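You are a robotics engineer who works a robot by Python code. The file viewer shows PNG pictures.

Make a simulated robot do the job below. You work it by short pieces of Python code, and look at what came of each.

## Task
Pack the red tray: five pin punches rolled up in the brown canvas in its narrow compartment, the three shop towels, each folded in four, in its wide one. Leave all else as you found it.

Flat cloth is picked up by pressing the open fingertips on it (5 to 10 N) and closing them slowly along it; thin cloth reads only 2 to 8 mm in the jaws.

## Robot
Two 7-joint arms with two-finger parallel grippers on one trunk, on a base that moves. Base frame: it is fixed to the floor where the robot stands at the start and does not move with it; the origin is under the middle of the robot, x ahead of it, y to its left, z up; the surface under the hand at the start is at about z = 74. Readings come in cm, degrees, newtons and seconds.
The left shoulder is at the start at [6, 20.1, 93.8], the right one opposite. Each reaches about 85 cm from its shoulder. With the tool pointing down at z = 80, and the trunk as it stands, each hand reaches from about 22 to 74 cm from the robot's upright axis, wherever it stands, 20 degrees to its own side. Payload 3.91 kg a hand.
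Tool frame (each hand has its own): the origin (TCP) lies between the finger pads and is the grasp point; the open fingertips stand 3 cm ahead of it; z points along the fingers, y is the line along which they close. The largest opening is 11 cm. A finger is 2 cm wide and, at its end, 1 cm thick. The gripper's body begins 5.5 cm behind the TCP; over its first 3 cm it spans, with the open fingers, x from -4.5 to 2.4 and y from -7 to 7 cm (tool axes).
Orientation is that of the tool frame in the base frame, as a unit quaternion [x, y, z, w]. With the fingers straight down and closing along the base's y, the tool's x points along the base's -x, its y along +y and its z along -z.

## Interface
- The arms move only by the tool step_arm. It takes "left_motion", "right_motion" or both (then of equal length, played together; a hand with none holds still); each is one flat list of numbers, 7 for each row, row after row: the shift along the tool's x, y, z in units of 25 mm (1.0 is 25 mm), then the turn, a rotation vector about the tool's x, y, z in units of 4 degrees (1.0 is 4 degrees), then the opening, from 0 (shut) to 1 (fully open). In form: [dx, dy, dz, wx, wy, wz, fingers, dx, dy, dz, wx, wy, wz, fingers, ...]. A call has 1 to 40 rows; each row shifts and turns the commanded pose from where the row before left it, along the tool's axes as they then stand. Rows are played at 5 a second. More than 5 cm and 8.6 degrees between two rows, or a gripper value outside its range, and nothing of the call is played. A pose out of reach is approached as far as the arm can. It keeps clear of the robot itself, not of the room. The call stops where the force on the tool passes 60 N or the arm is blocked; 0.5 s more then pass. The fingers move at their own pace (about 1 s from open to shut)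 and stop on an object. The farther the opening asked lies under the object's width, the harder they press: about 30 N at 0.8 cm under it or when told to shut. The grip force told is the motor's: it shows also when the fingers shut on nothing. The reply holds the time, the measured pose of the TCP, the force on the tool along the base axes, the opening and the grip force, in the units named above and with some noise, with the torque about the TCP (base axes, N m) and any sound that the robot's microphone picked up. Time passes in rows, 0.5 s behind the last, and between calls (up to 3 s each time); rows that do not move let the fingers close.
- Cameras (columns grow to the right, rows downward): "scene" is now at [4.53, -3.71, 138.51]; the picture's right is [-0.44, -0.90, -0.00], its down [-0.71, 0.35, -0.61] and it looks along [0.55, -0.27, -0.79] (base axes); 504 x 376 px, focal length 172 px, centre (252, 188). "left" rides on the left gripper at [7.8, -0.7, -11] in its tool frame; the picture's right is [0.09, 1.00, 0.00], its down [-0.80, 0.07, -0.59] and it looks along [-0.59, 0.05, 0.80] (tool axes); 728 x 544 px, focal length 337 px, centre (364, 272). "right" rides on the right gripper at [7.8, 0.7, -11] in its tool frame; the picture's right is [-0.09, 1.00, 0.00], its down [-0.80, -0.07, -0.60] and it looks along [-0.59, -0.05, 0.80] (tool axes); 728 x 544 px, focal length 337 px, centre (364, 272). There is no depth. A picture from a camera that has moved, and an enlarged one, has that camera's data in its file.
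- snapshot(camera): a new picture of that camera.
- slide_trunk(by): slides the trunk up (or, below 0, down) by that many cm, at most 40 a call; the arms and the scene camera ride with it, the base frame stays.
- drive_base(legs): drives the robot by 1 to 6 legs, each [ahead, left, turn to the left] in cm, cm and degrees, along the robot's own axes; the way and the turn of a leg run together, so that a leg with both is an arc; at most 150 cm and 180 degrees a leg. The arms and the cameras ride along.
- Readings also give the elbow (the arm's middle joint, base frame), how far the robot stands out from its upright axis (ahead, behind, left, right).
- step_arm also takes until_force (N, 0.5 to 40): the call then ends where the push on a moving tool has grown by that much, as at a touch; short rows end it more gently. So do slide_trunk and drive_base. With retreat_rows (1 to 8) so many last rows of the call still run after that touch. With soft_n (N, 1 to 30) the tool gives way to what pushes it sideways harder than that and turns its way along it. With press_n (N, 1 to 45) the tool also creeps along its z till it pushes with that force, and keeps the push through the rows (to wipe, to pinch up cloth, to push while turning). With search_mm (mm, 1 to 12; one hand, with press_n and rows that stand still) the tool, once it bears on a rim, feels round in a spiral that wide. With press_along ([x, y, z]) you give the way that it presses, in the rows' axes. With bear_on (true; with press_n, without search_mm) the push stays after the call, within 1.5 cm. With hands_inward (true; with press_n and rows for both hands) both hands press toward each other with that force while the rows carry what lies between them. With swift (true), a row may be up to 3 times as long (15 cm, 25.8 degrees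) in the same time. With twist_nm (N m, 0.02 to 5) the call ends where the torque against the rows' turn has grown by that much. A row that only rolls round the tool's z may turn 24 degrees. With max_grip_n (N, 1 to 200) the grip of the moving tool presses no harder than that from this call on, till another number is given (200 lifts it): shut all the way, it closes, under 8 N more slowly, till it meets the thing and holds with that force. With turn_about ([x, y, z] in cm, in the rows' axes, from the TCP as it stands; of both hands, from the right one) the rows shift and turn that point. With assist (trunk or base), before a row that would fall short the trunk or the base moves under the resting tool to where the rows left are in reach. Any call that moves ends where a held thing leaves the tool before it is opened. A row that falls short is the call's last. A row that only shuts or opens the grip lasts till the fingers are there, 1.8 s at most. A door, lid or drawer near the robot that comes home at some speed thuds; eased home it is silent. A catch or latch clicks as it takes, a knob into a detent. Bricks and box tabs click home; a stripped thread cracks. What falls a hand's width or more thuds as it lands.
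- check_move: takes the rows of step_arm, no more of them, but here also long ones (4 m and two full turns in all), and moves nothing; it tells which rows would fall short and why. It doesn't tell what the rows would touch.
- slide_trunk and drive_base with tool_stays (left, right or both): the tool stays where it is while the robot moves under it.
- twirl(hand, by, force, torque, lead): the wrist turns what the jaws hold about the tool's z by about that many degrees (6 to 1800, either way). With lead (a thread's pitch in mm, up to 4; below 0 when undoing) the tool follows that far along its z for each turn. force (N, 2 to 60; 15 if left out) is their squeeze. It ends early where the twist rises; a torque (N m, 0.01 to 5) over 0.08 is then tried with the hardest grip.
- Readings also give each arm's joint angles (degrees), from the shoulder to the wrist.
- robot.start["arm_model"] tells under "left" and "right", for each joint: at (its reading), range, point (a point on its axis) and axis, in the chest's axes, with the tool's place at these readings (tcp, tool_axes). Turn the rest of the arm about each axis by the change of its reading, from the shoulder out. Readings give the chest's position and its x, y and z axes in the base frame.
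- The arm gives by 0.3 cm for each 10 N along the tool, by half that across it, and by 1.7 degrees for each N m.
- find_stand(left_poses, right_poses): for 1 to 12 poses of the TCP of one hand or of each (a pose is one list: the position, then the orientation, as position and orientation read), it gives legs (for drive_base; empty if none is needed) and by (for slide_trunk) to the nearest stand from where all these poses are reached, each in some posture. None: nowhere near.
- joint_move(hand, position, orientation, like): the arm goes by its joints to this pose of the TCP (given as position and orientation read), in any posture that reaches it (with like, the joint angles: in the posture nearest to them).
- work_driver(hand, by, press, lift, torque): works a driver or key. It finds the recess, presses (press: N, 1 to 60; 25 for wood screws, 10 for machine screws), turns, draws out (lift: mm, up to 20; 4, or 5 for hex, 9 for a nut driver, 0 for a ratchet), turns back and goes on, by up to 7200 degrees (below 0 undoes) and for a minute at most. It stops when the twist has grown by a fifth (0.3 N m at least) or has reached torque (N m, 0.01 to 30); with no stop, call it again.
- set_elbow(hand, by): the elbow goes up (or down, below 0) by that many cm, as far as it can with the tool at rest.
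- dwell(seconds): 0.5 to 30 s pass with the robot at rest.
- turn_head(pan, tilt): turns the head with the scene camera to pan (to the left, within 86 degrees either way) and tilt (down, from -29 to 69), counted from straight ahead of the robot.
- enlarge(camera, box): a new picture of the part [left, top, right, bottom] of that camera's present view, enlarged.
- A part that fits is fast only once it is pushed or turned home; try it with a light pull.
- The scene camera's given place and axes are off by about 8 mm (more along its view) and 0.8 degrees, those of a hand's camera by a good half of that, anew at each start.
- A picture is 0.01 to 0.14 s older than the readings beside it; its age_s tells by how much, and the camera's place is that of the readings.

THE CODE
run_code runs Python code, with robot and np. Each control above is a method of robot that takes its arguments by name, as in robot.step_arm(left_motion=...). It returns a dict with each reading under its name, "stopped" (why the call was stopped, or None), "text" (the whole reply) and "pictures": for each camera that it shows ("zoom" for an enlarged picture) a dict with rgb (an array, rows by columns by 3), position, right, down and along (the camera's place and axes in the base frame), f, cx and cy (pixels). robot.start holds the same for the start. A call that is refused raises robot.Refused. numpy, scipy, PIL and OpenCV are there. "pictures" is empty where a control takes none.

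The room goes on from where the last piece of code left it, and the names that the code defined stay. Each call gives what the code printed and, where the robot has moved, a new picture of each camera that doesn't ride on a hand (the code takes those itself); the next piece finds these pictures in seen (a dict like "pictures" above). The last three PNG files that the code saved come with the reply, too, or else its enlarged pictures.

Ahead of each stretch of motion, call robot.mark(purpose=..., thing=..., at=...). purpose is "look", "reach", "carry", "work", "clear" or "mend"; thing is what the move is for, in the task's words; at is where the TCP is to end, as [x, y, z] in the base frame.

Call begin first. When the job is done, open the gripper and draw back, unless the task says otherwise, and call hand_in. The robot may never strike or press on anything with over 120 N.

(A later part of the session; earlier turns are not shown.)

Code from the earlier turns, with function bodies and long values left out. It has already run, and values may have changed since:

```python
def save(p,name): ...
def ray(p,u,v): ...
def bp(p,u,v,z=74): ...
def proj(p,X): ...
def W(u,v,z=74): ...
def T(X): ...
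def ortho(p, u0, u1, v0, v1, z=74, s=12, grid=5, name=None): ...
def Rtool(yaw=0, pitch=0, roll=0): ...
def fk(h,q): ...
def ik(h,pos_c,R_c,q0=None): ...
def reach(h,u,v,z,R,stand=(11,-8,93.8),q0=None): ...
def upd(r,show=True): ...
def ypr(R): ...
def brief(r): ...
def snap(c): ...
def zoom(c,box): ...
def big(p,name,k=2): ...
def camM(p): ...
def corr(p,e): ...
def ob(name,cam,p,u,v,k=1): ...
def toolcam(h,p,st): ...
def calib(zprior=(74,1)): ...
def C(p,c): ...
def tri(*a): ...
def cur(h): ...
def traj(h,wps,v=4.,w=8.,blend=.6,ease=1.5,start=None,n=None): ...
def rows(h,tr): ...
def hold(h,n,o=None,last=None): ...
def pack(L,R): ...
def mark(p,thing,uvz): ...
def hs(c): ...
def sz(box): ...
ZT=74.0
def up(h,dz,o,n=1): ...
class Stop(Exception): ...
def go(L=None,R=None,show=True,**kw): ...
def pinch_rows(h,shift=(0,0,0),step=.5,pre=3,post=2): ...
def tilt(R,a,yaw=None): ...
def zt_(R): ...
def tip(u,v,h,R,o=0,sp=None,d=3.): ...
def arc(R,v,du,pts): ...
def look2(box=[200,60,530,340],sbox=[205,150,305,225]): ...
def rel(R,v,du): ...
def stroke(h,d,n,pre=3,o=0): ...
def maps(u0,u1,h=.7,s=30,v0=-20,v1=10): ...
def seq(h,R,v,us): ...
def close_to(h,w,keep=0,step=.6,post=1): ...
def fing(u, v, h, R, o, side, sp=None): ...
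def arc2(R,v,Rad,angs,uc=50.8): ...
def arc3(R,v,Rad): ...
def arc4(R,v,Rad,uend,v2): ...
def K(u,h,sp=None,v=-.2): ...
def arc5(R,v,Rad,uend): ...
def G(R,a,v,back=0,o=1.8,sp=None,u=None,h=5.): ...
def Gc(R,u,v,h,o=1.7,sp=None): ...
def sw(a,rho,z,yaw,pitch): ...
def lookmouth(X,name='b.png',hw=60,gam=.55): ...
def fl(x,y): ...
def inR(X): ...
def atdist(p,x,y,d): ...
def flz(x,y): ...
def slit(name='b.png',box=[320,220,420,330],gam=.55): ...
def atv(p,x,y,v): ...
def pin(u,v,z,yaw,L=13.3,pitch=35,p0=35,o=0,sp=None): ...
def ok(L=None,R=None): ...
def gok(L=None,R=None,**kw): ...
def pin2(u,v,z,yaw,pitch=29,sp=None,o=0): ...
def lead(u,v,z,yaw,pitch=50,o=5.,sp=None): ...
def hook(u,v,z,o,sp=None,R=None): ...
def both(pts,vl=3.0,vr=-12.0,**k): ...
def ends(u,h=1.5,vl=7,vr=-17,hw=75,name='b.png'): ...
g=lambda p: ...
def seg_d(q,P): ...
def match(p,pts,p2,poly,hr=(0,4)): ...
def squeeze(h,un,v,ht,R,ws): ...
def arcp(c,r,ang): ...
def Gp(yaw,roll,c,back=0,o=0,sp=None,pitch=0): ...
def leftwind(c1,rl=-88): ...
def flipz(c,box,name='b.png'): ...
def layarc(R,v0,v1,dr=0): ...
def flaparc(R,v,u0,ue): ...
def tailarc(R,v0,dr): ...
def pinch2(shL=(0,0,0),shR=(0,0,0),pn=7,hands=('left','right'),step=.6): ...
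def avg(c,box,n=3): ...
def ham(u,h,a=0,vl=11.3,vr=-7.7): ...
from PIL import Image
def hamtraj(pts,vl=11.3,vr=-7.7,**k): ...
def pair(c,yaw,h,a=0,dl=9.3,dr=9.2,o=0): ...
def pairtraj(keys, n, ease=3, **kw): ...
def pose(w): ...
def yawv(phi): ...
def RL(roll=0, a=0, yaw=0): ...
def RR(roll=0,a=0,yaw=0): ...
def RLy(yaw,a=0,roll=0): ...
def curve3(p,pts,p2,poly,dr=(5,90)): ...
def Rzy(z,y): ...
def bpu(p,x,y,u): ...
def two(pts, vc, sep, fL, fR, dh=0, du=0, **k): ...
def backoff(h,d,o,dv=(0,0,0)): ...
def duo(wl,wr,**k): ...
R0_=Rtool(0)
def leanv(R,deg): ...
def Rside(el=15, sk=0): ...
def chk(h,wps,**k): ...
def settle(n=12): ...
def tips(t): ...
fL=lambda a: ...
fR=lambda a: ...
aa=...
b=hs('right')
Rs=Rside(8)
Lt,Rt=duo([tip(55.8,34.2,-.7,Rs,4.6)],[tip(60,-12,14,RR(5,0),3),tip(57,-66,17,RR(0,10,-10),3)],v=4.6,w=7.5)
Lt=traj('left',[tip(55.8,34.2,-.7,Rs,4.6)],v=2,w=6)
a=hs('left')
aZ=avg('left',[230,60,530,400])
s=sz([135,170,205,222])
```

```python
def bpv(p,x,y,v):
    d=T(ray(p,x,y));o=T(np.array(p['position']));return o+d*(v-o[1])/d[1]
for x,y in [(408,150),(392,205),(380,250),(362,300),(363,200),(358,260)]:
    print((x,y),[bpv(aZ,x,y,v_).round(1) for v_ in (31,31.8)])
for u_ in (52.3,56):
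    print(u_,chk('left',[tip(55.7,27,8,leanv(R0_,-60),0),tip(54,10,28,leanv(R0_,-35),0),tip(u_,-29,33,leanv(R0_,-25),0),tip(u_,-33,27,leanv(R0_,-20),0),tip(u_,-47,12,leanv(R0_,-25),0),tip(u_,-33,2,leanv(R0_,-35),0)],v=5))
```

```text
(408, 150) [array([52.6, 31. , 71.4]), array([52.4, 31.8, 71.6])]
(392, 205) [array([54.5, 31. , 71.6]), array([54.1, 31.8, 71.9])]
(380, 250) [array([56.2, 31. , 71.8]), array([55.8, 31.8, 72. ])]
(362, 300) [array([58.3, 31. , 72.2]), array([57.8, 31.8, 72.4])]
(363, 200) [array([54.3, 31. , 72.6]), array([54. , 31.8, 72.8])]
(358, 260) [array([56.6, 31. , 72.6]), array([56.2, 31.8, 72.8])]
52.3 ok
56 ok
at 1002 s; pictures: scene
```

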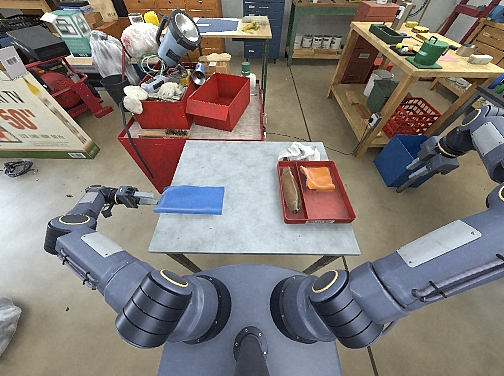

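```python
r=gok(traj('left',[tip(55.7,32.5,-1,Rs,5.2),tip(55.7,30.15,-1,Rs,5.2)],v=1.3),None,until_force=4,show=False);print(r['stopped'])
aZ0=avg('left',[270,120,510,320])
p,R=cur('left')
r=go([(p+[0,0,.3],R,3.4),(p+[0,0,.6],R,1.7),(p+[0,0,.9],R,0)],None,show=False);r=go(hold('left',2,0),None)
aZ=avg('left',[270,120,510,320]);Image.fromarray(np.hstack([g(aZ0),g(aZ)])).save('b.png');s=sz([135,165,235,240]);big(s,'z.png',2)
ortho(s,44,70,-2,36,z=ZT+.3,s=24,grid=2,name='a.png');
```

```text
None
t=1006.0 stop=None
 left: uvz=[55.74 33.09 74.47] z=[-0.   -0.99 -0.13] y=[ 0.    0.13 -0.99] F=[1.5 1.2 4.3] w=0.28 g=30.4 q=[61, 71, 33, 50, 16, 106, -38]
 right: uvz=[ 56.67 -66.    93.96] z=[ 0.17 -0.03 -0.99] y=[-0.97  0.17 -0.17] F=[-0.3  1.1 -1.2] w=2.96 g=0.1 q=[49, 27, 19, 61, -22, 74, -113] 
  ["left joints allow a turn about the tool's z of: [160.0, -220.0]"] chest z 93.68
at 1007 s; pictures: scene, b.png, z.png, a.png
```

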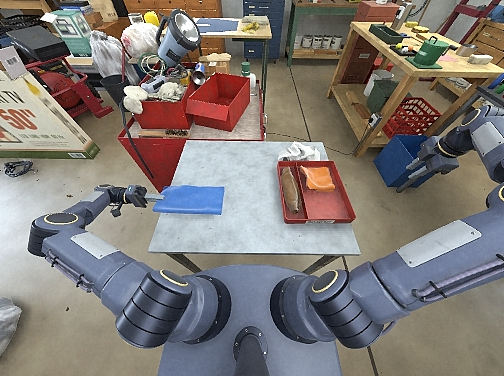

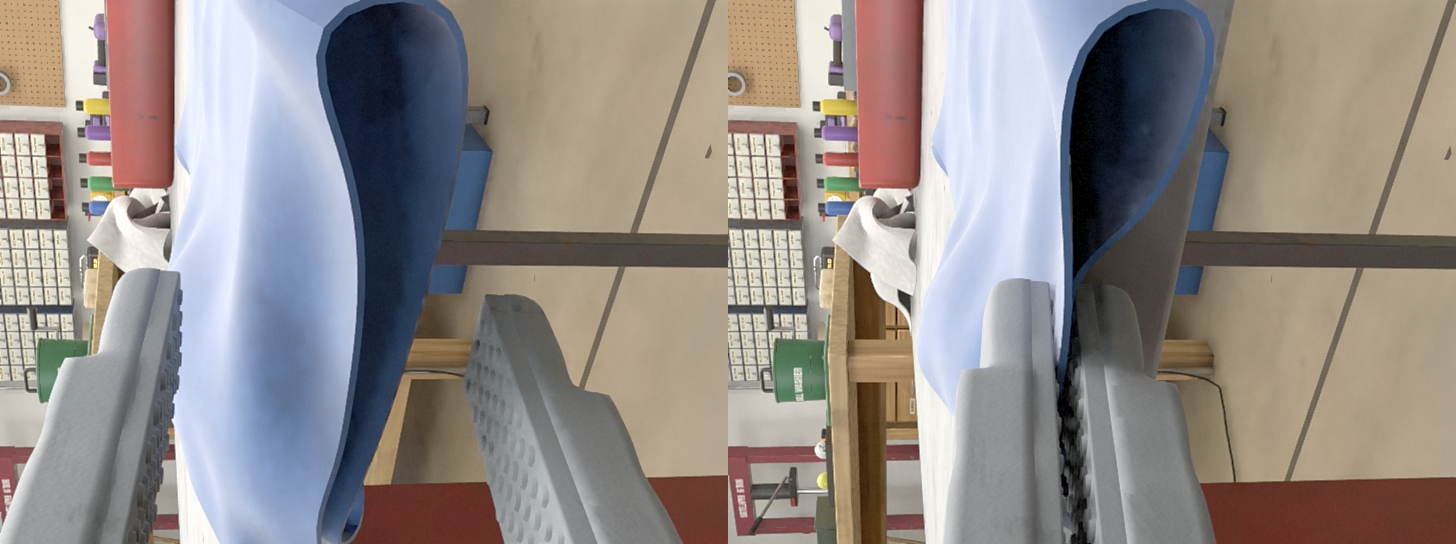

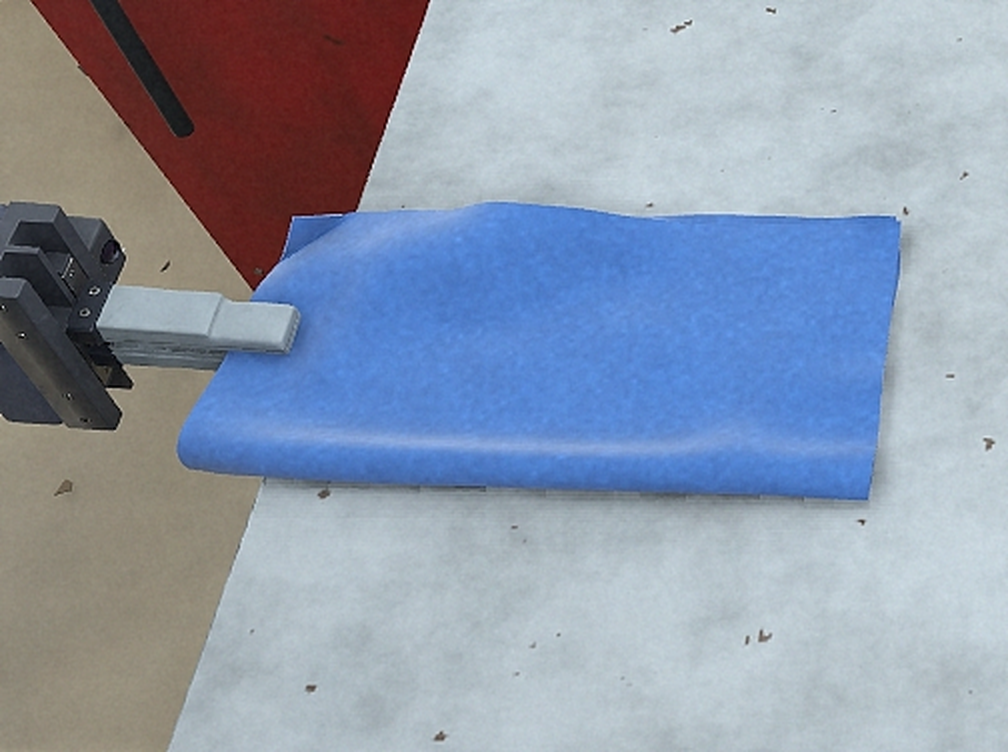

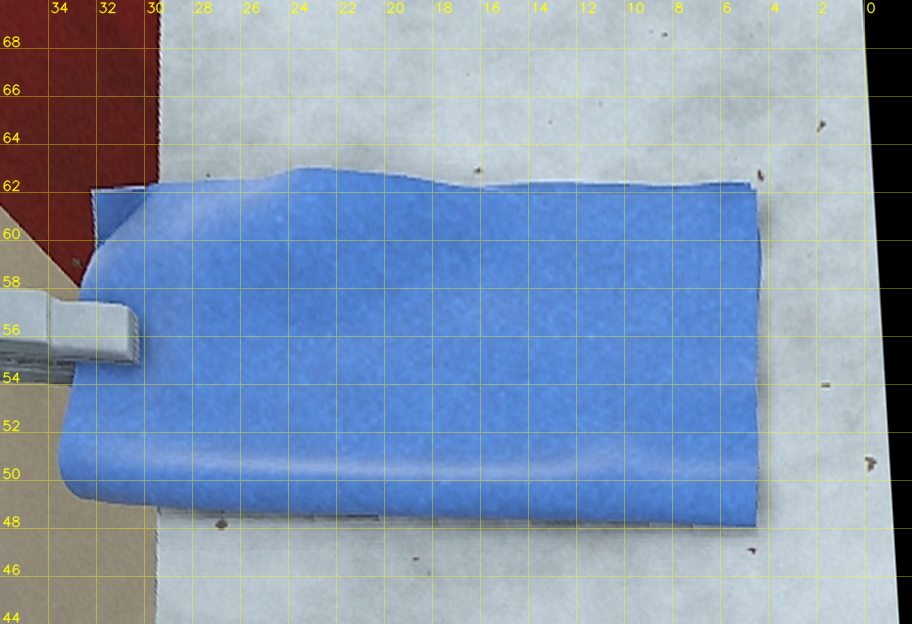

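```python
mark('carry','blue shop towel',(53,-30,104))
Lt=traj('left',[tip(55.7,27.3,5,leanv(R0_,-55),0,2),tip(55.3,19,16,leanv(R0_,-28),0),tip(54.5,6,28.5,leanv(R0_,-18),0),tip(53.3,-18,32.5,leanv(R0_,-18),0),tip(53,-30.8,32,leanv(R0_,-20),0,2.2),tip(53,-31.2,28.2,leanv(R0_,-20),0,1.3)],v=3.4,w=7.5,blend=1,ease=2)
r=gok(Lt,None)
settle(4)
a=hs('left');b=hs('right');Image.fromarray(np.hstack([g(a),g(b)])).save('b.png');s=sz([275,140,375,230]);big(s,'z.png',2)
```

```text
t=1014.2 stop=None
 left: uvz=[ 53.21 -30.28 104.54] z=[ 0.01 -0.34 -0.94] y=[-0.    0.94 -0.34] F=[1.7 0.7 0.1] w=0.28 g=29.7 q=[-36, 54, 37, 50, -29, 83, 63]
 right: uvz=[ 56.7  -66.07  93.95] z=[ 0.17 -0.03 -0.99] y=[-0.97  0.17 -0.17] F=[-0.2  1.1 -1.5] w=2.96 g=0.0 q=[49, 26, 19, 61, -22, 74, -113] 
  ["left joints allow a turn about the tool's z of: [240.0, -120.0]"] chest z 93.73
at 1015 s; pictures: scene, b.png, z.png
```

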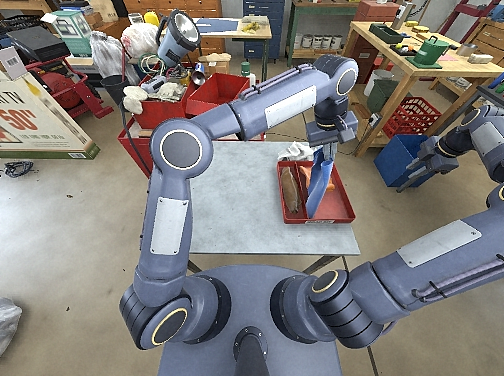

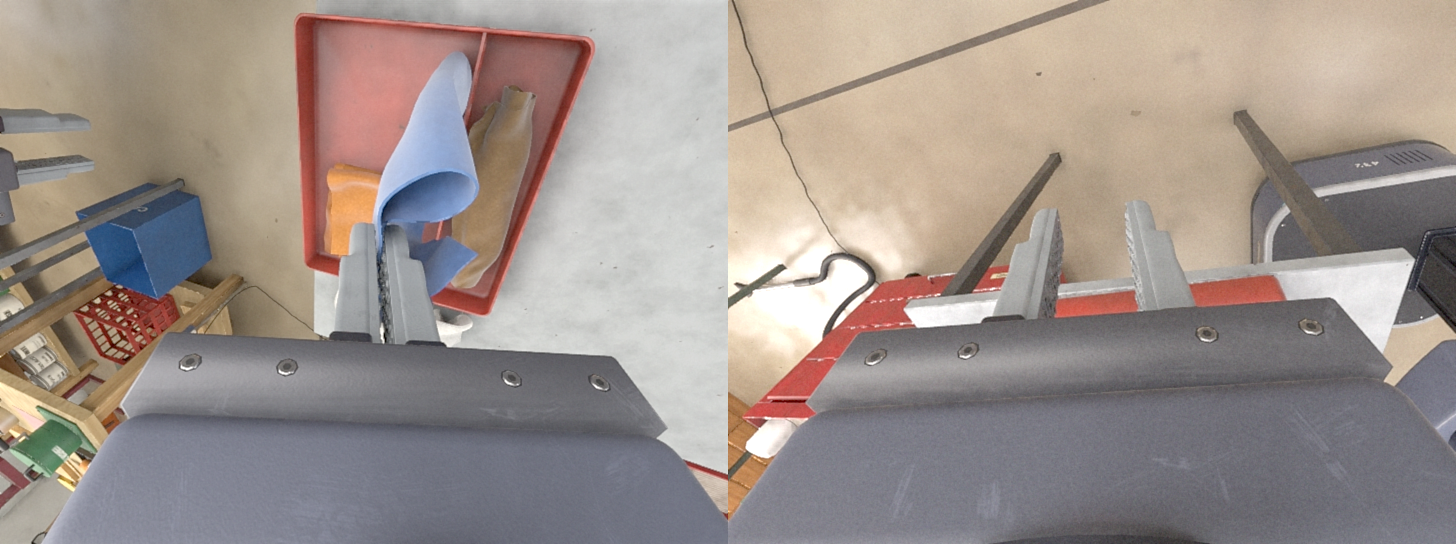

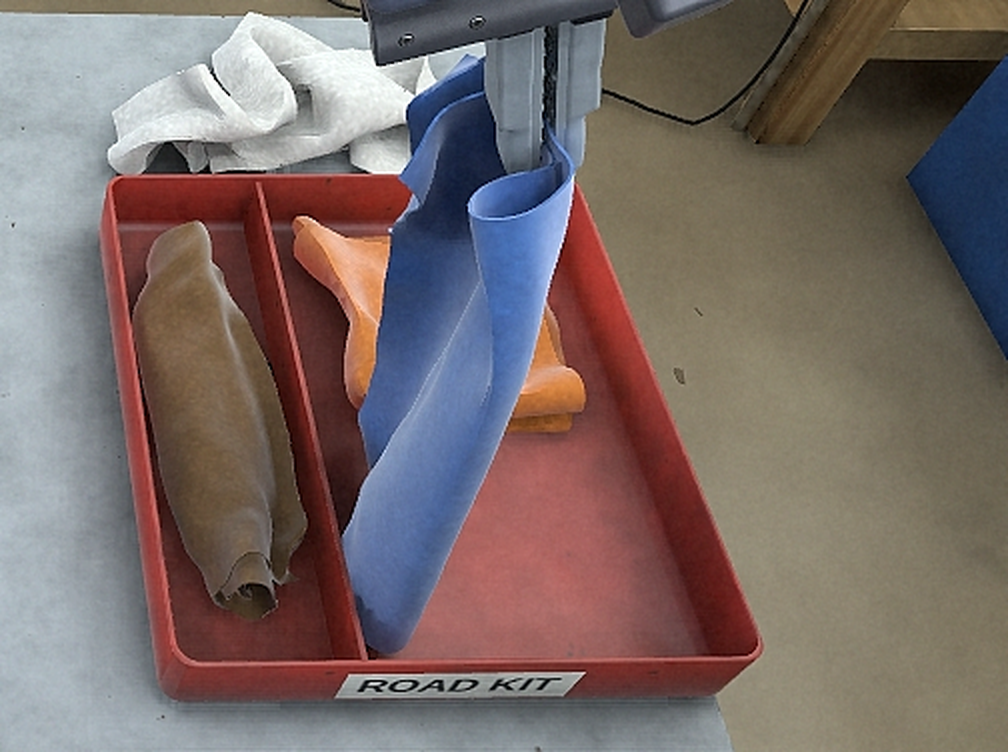

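```python
mark('work','blue shop towel',(53,-45.5,90))
for ln in (-5,-10,-15,-20):
    Lt=traj('left',[tip(53,-31.5,26.7,leanv(R0_,-18),0,1),tip(53,-34,24.6,leanv(R0_,-15),0,1.5),tip(53,-39.3,19.8,leanv(R0_,(ln-15)/2),0),tip(53,-46.3,12.9,leanv(R0_,ln),0)],v=1.9,blend=.6,ease=1.5)
    if ok(Lt,None): break
print(ln)
r=gok(Lt,None)
a=hs('left');Image.fromarray(g(a)).save('b.png');s=sz([275,150,385,232]);big(s,'z.png',2)
ortho(a,42,64,-50,-26,z=74.7,s=30,grid=1,name='a.png');
```

```text
14 left hand would fall short: row 10, 11, 12, 13 (row 10: joint 4 at its end (1 is at the shoulder); short by 1.5 cm and 1.0 degrees; no clear posture reaches the last pose from here; it does with the base 7.1 cm ahead and -7.1 to the left; it does with the tool turned by [-28.0, 12.0, 0.0] degrees about the base axes; with assist the robot looks for a place from which the rows are in reach)
14 left hand would fall short: row 11, 12, 13 (row 11: joint 4 at its end (1 is at the shoulder); short by 0.8 cm and 0.0 degrees; no clear posture reaches the last pose from here; it does with the base 0.0 cm ahead and -10.0 to the left; it does with the tool turned by [-28.0, 12.0, 0.0] degrees about the base axes; with assist the robot looks for a place from which the rows are in reach)
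14 left hand would fall short: row 13 (row 13: joint 4 at its end (1 is at the shoulder); short by 0.7 cm and 0.0 degrees; the last pose is in reach with the trunk moved by 5.0 cm; with assist the robot looks for a place from which the rows are in reach)
-20
t=1018.1 stop=None
 left: uvz=[ 52.98 -45.29  89.67] z=[-0.   -0.34 -0.94] y=[ 0.    0.94 -0.34] F=[1.4 0.5 0.4] w=0.28 g=30.0 q=[-50, 83, 31, 22, -32, 77, 61]
 right: uvz=[ 56.7  -66.07  93.95] z=[ 0.17 -0.03 -0.99] y=[-0.97  0.17 -0.17] F=[-0.3  0.9 -1.6] w=2.96 g=0.0 q=[49, 26, 19, 61, -22, 74, -113] 
  ["left joints allow a turn about the tool's z of: [230.0, -110.0]"] chest z 93.73
at 1018 s; pictures: scene, b.png, z.png, a.png
```

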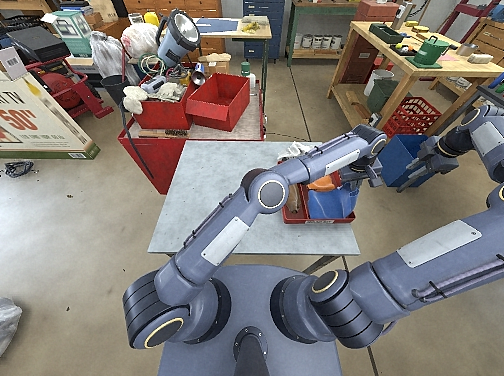

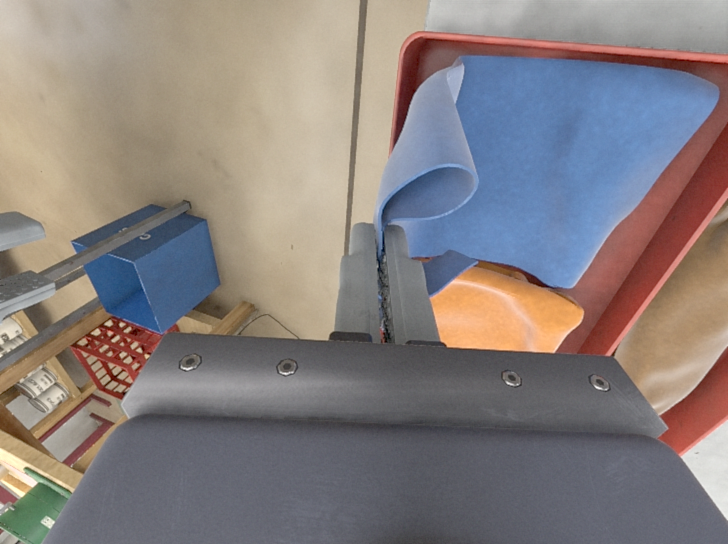

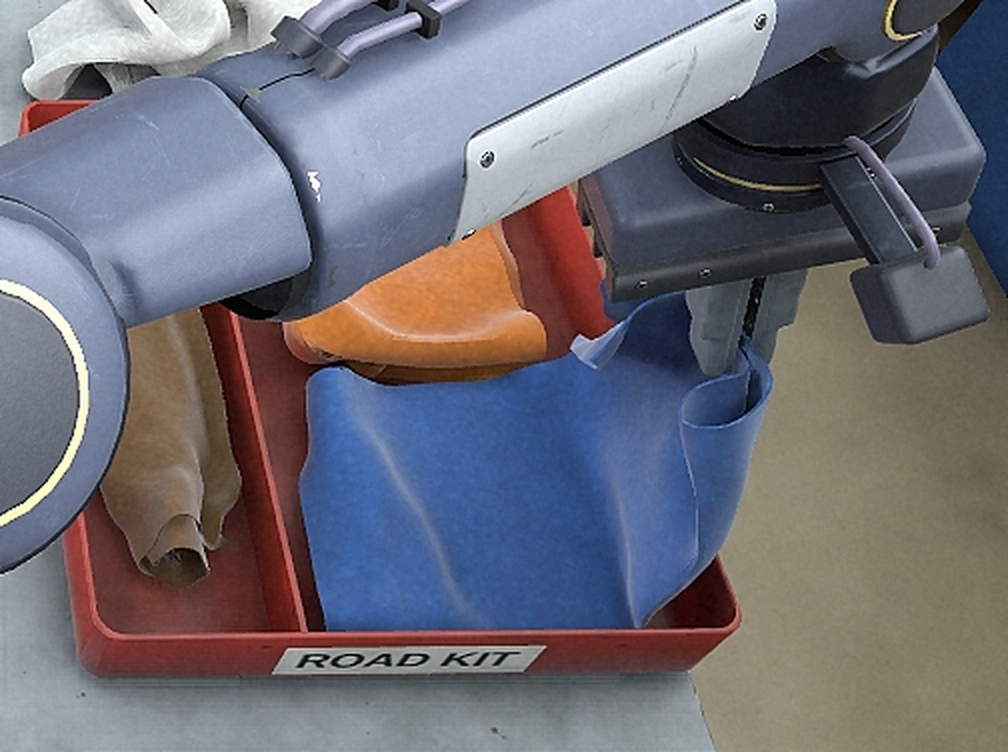

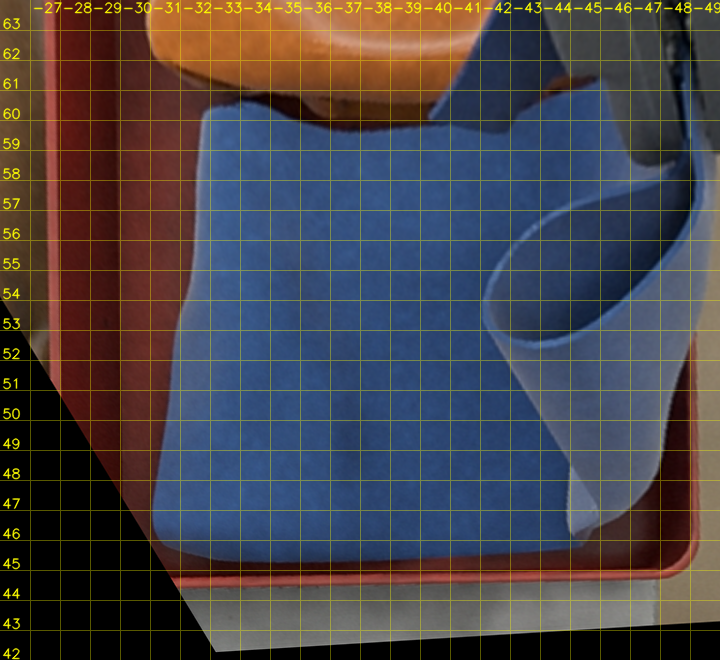

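```python
for ln in (10,5,0,-5,-10):
    Lt=traj('left',[tip(52.9,-43.5,11.5,leanv(R0_,-15),0),tip(52.8,-40,8.7,leanv(R0_,ln-5),0),tip(52.7,-37.3,6.0,leanv(R0_,ln),0)],v=1.4,blend=.8,ease=1.5)
    if ok(Lt,None): break
print(ln)
r=gok(Lt,None)
a=hs('left');Image.fromarray(g(a)).save('b.png');s=sz([285,160,375,232]);big(s,'z.png',2)
```

```text
9 left hand would fall short: row 6 (row 6: joint 4 at its end (1 is at the shoulder); short by 0.6 cm and 3.0 degrees; another posture of the arm reaches the last pose; with assist the robot looks for a place from which the rows are in reach)
5
t=1020.4 stop=None
 left: uvz=[ 52.68 -37.51  82.96] z=[-0.01  0.09 -1.  ] y=[-0.    1.    0.09] F=[1.8 0.3 0.3] w=0.28 g=30.0 q=[-51, 87, 23, 25, -36, 93, 63]
 right: uvz=[ 56.7  -66.09  93.95] z=[ 0.17 -0.03 -0.99] y=[-0.97  0.17 -0.17] F=[-0.4  0.7 -1.3] w=2.96 g=0.1 q=[49, 26, 19, 61, -22, 74, -113] 
  ["left joints allow a turn about the tool's z of: [240.0, -110.0]"] chest z 93.73
at 1021 s; pictures: scene, b.png, z.png
```

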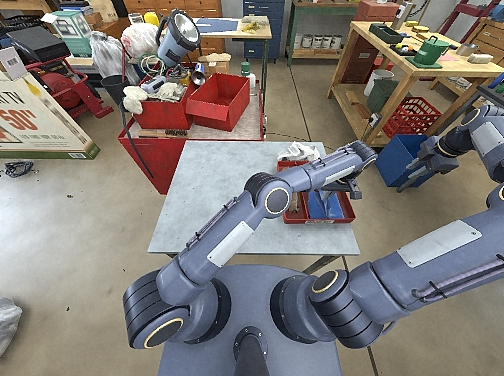

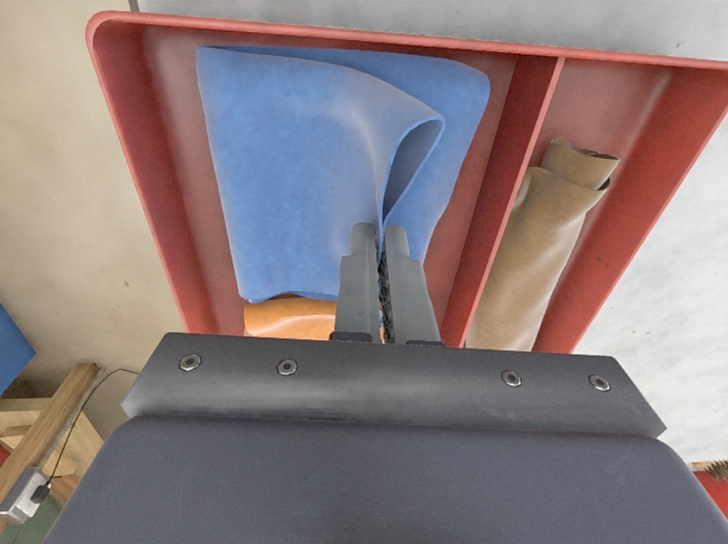

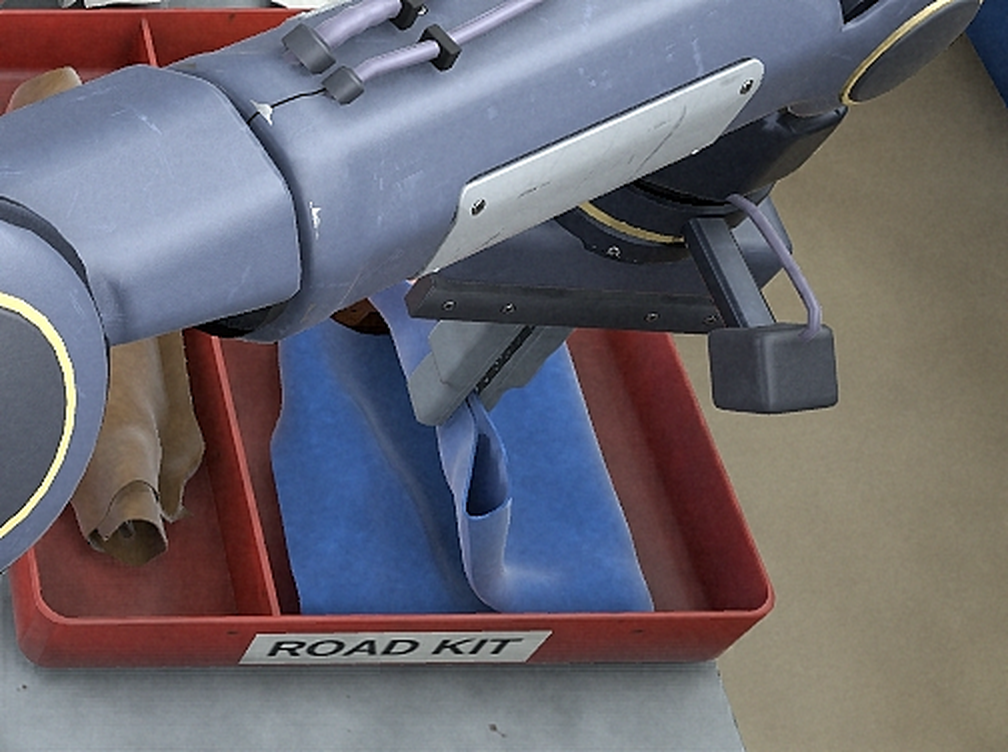

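```python
print([T(bp(a,x,y,75.4)).round(1) for x,y in [(197,55),(215,170),(240,295)]],[T(bp(s,x/2,y/2,75.4)).round(1) for x,y in [(650,600),(605,450),(572,350)]])
print([T(bp(a,x,y,75)).round(1) for x,y in [(490,85),(460,165),(425,255)]],[T(bp(s,x/2,y/2,75)).round(1) for x,y in [(298,600),(273,450),(280,350)]])
```

```text
[array([ 46.1, -45.5,  75.4]), array([ 51.3, -45.6,  75.4]), array([ 60.1, -45.4,  75.4])] [array([ 46.8, -45.4,  75.4]), array([ 53.4, -45.6,  75.4]), array([ 58.3, -45.7,  75.4])]
[array([ 46.2, -31.3,  75. ]), array([ 50.4, -31.8,  75. ]), array([ 56.7, -32.7,  75. ])] [array([ 46.9, -31.9,  75. ]), array([ 53.6, -32.2,  75. ]), array([ 58.5, -33.4,  75. ])]
at 1021 s; pictures: none, as the robot has not moved
```

```python
r=gok(traj('left',[tip(52.6,-35.4,3.9,leanv(R0_,-10),0),tip(52.6,-34.6,2.3,leanv(R0_,-28),0)],v=1,w=6),None,until_force=4,show=False)
a0=hs('left')
mark('clear','blue shop towel',(54,-8,92))
r=go([backoff('left',0,1.9)],None,show=False)
r=gok(traj('left',[backoff('left',3.5,2.2,(0,.4,0)),tip(53,-27,11,leanv(R0_,-22),2.5),tip(55,-4,15,leanv(Rtool(30),-20),3.5)],v=3.5),None)
a=hs('left');Image.fromarray(np.hstack([g(a0),g(a)])).save('b.png');s=sz([270,145,370,228]);big(s,'z.png',2)
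```

```text
t=1027.8 stop=None
 left: uvz=[54.87 -2.91 91.66] z=[ 0.01 -0.35 -0.94] y=[-0.5   0.81 -0.3 ] F=[1.5 0.5 0.6] w=3.48 g=0.2 q=[7, 29, 36, 99, -20, 58, 66]
 right: uvz=[ 56.7  -66.07  93.94] z=[ 0.17 -0.03 -0.99] y=[-0.97  0.17 -0.17] F=[-0.2  0.8 -1.5] w=2.96 g=0.0 q=[49, 27, 19, 61, -22, 74, -113] 
  ["left joints allow a turn about the tool's z of: [270.0, -120.0]"] chest z 93.75
at 1028 s; pictures: scene, b.png, z.png
```

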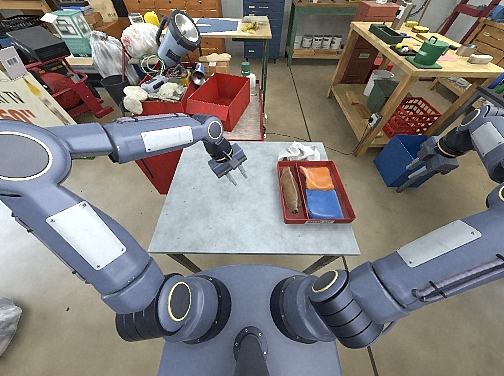

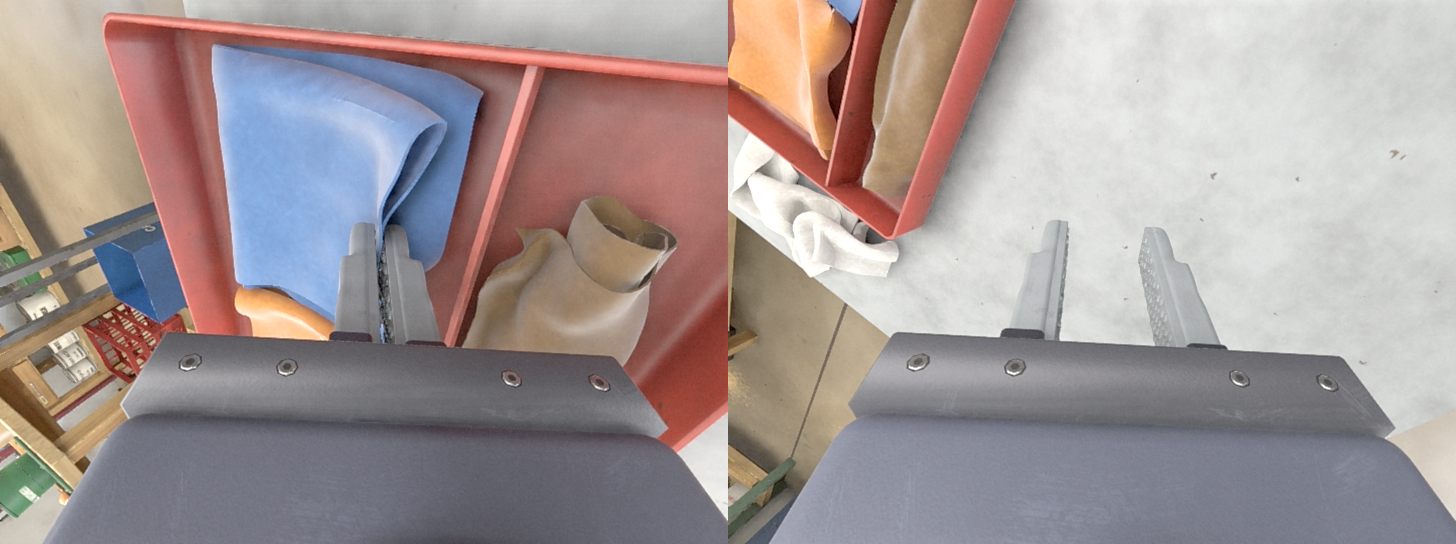

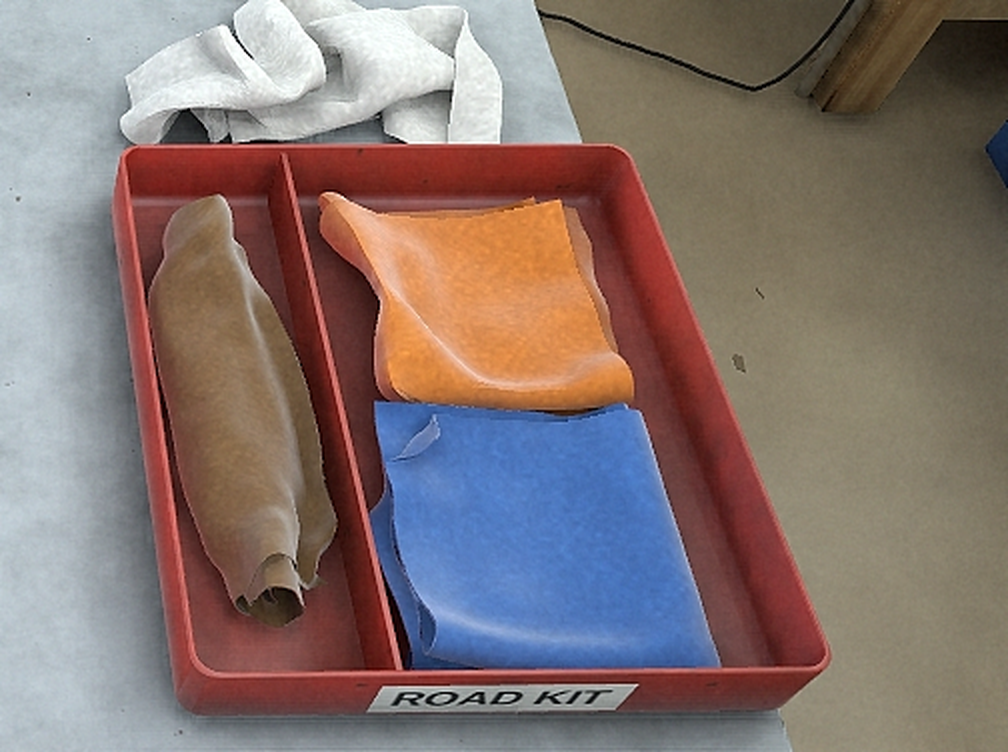

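```python
s2=avg('scene',[300,182,352,224]);big(s2,'z.png',2)
s3=avg('scene',[274,132,330,172]);big(s3,'a.png',2)
aZ=avg('left',[0,110,200,290]);Image.fromarray(aZ['rgb']).save('b.png')
```

```text
at 1028 s; pictures: z.png, a.png, b.png
```

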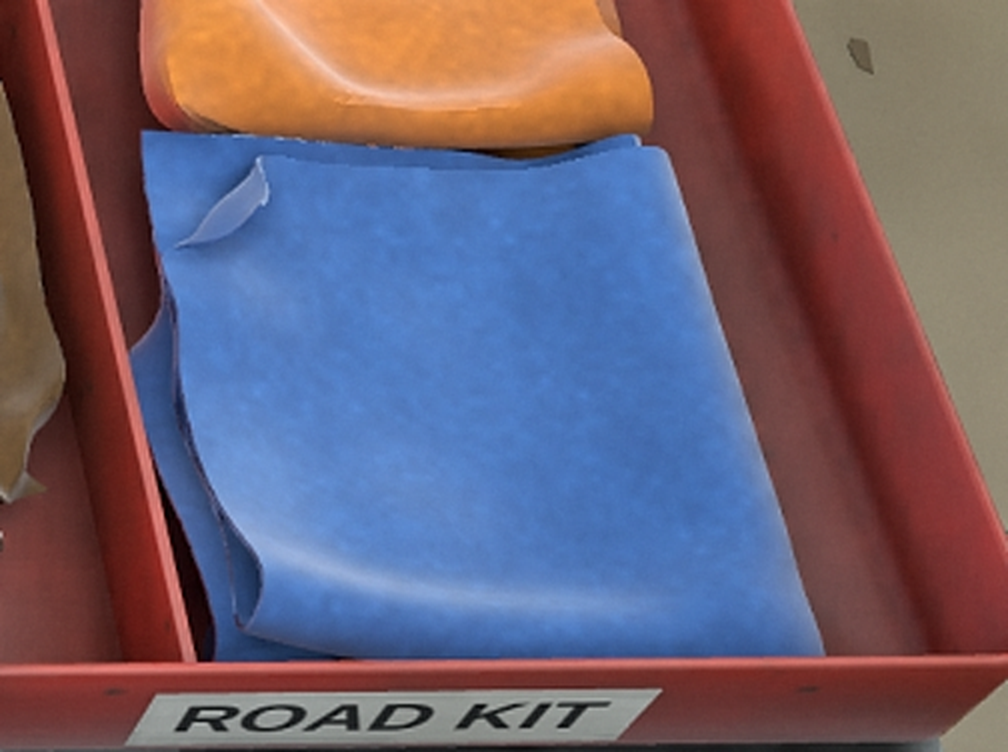

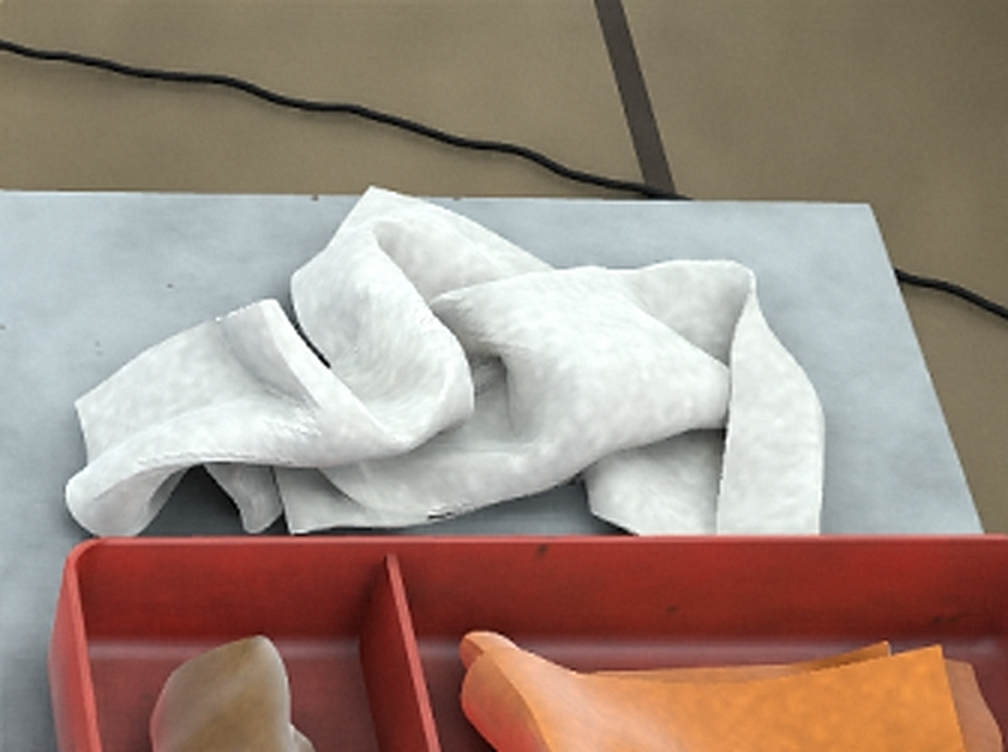

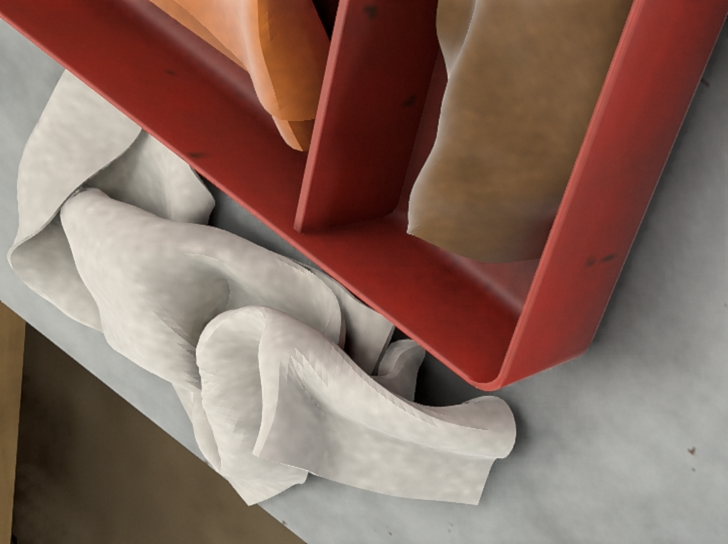

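```python
print([T(bp(s2,x/2,y/2,z)).round(1) for x,y,z in [(176,247,75.4),(260,157,75.4),(268,200,75.9),(142,130,75.3)]])
for n_,(x,y),(x2,y2) in [('L',(478,503),(75,403)),('R',(255,455),(275,300)),('far',(250,505),(372,186)),('near',(395,325),(290,533)),('nose',(515,430),(70,500)),('rt',(8,255),(752,275))]:
    print(n_,tri((aZ,x,y),(s3,x2/2,y2/2)))
```

```text
[array([ 57.1, -32.6,  75.4]), array([ 59.7, -35.2,  75.4]), array([ 58.1, -34.9,  75.9]), array([ 60.6, -32.4,  75.3])]
L (array([ 84.78, -22.19,  74.  ]), np.float64(0.05))
R (array([ 82.64, -26.76,  80.04]), np.float64(0.02))
far (array([ 95.37, -32.67,  73.5 ]), np.float64(0.03))
near (array([ 79.4 , -27.9 ,  74.17]), np.float64(0.01))
nose (array([ 79.51, -21.49,  74.86]), np.float64(0.31))
rt (array([ 86.99, -41.97,  77.08]), np.float64(0.17))
at 1028 s; pictures: none, as the robot has not moved
```

```python
mark('work','blue shop towel',(59,-33.5,78.2))
R135=Rtool(135)
Rt=traj('right',[tip(56.5,-44,12,Rtool(120),0),tip(56.2,-36.9,4,R135,0)],v=4,w=8)
r=gok(None,Rt,show=False)
bZ=avg('right',[220,60,500,270]);Image.fromarray(g(bZ)).save('b.png')
print(ortho(bZ,52,64,-42,-28,z=75.4,s=45,grid=1,name='a.png').shape)
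```

```text
(540, 630, 3)
at 1031 s; pictures: scene, b.png, a.png
```

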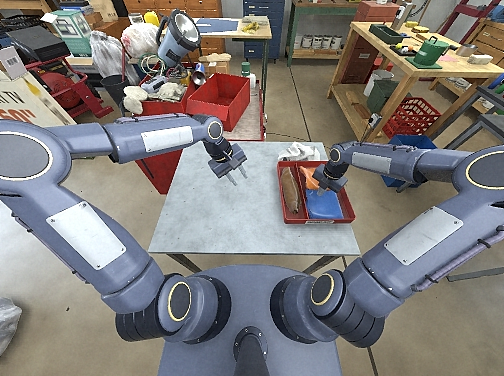

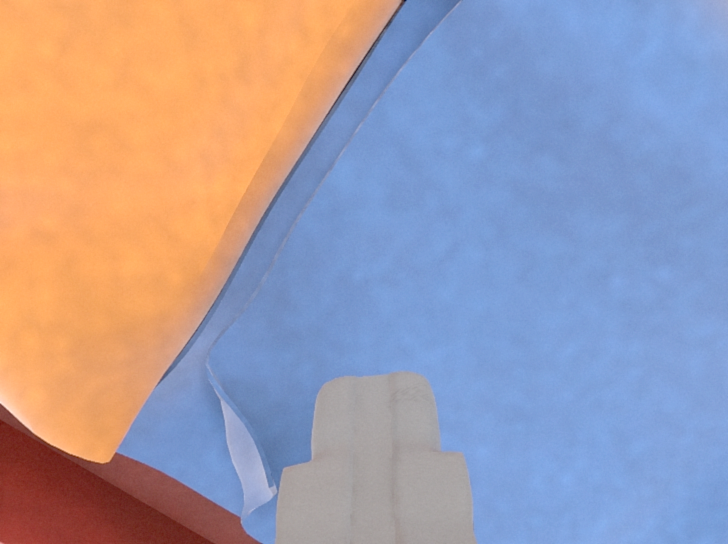

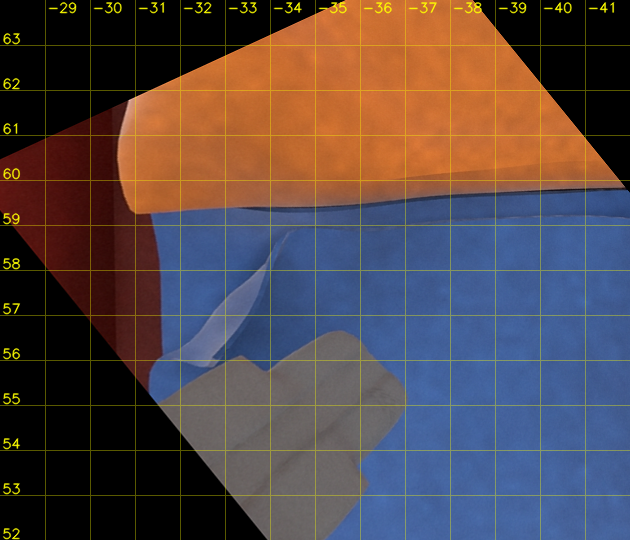

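```python
print(tri((bZ,274,490),(s2,268/2,200/2)),tri((bZ,207,362),(s2,260/2,157/2)))
Rt=traj('right',[tip(55.6,-35.7,1.9,R135,0,1.2),tip(57.2,-34.1,1.65,R135,0,.8),tip(58.6,-32.7,1.35,R135,0,.7)],v=1,blend=.5)
r=gok(None,Rt,until_force=4,show=False)
mark('reach','white shop towel',(80,-25,88))
Rt=traj('right',[tip(58.5,-32.8,4.5,R135,0,1.6),tip(64,-31,11,tilt(Rtool(115),6,0),2),tip(80,-27,13,RR(0,24),3.5)],v=3.5,w=7.5)
r=gok(None,Rt)
b=hs('right');Image.fromarray(b['rgb']).save('b.png');s=sz([300,182,352,224]);big(s,'z.png',1.5)
```

```text
(array([ 56.75, -34.11,  77.85]), np.float64(0.09)) (array([ 59.04, -34.83,  76.31]), np.float64(0.09))
t=1036.5 stop=None
 left: uvz=[54.87 -2.85 91.66] z=[ 0.01 -0.35 -0.94] y=[-0.5   0.81 -0.3 ] F=[1.7 0.6 0.4] w=3.48 g=0.0 q=[7, 29, 36, 99, -20, 58, 66]
 right: uvz=[ 78.83 -27.09  89.83] z=[ 0.41 -0.   -0.91] y=[-0.91  0.01 -0.41] F=[-0.7  1.  -1.3] w=3.4 g=0.1 q=[4, 47, 20, 63, -45, 56, -66] 
  ["right joints allow a turn about the tool's z of: [280.0, -110.0]"] chest z 93.77
at 1037 s; pictures: scene, b.png, z.png
```

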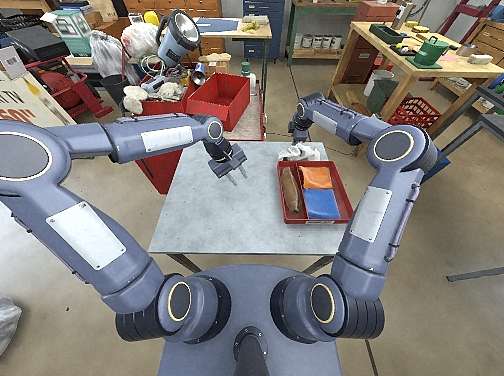

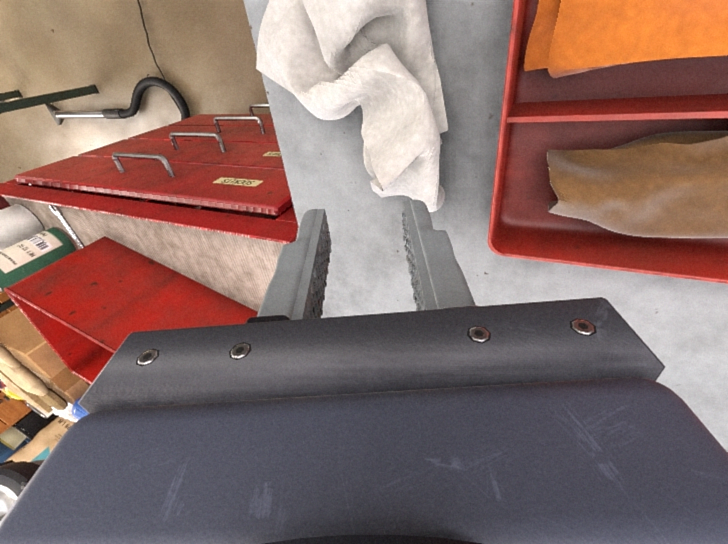

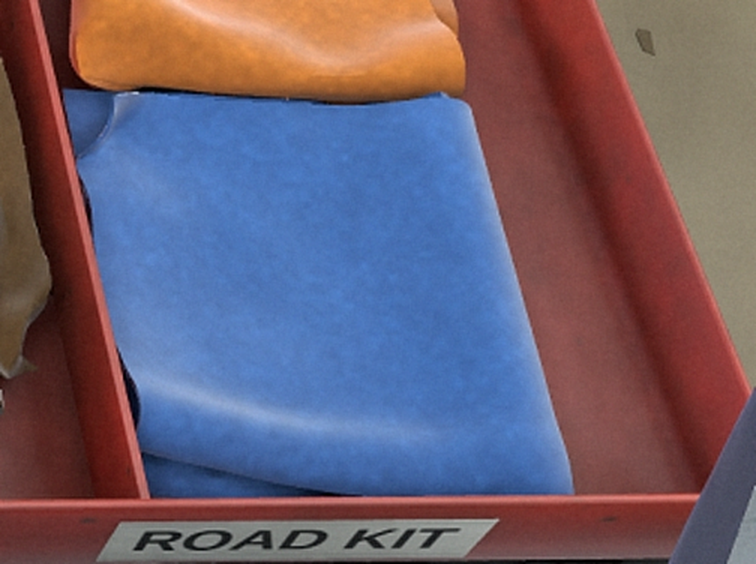

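```python
bZ=avg('right',[240,0,500,230]);im=bZ['rgb'].astype(float);Image.fromarray(np.clip((im-90)*1.6,0,255).astype(np.uint8)).save('b.png')
s3=avg('scene',[274,132,330,172]);big(s3,'a.png',2)
```

```text
at 1037 s; pictures: b.png, a.png
```

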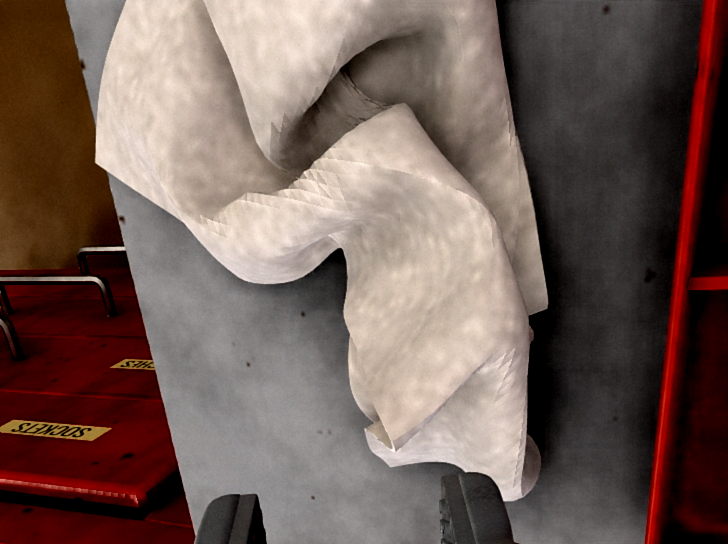

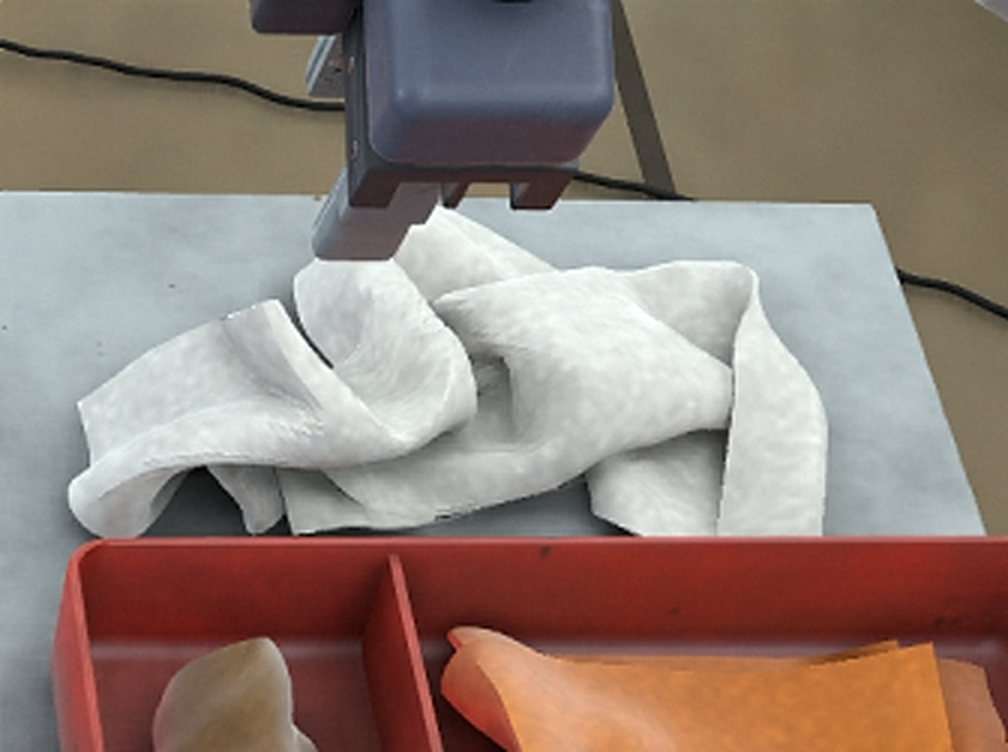

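```python
aZ=avg('left',[90,210,190,285]);Image.fromarray(np.clip((aZ['rgb'].astype(float)-60)*1.5,0,255).astype(np.uint8)).save('b.png')
for sk in (15,20,25,30):
    for yw in (135,180):
        Rw=Rtool(yw,-sk,0)
        print(sk,yw,zt_(Rw).round(2),chk('right',[tip(83.5,-23.5,6,Rw,3.4),tip(83.5,-23.5,0,Rw,3.4)]))
```

```text
15 135 [ 0.18 -0.18 -0.97] ok
15 180 [ 0.26  0.   -0.97] ok
20 135 [ 0.24 -0.24 -0.94] ok
20 180 [ 0.34  0.   -0.94] ok
25 135 [ 0.3  -0.3  -0.91] ok
25 180 [ 0.42  0.   -0.91] ok
30 135 [ 0.35 -0.35 -0.87] ok
30 180 [ 0.5   0.   -0.87] ok
at 1037 s; pictures: scene, b.png
```

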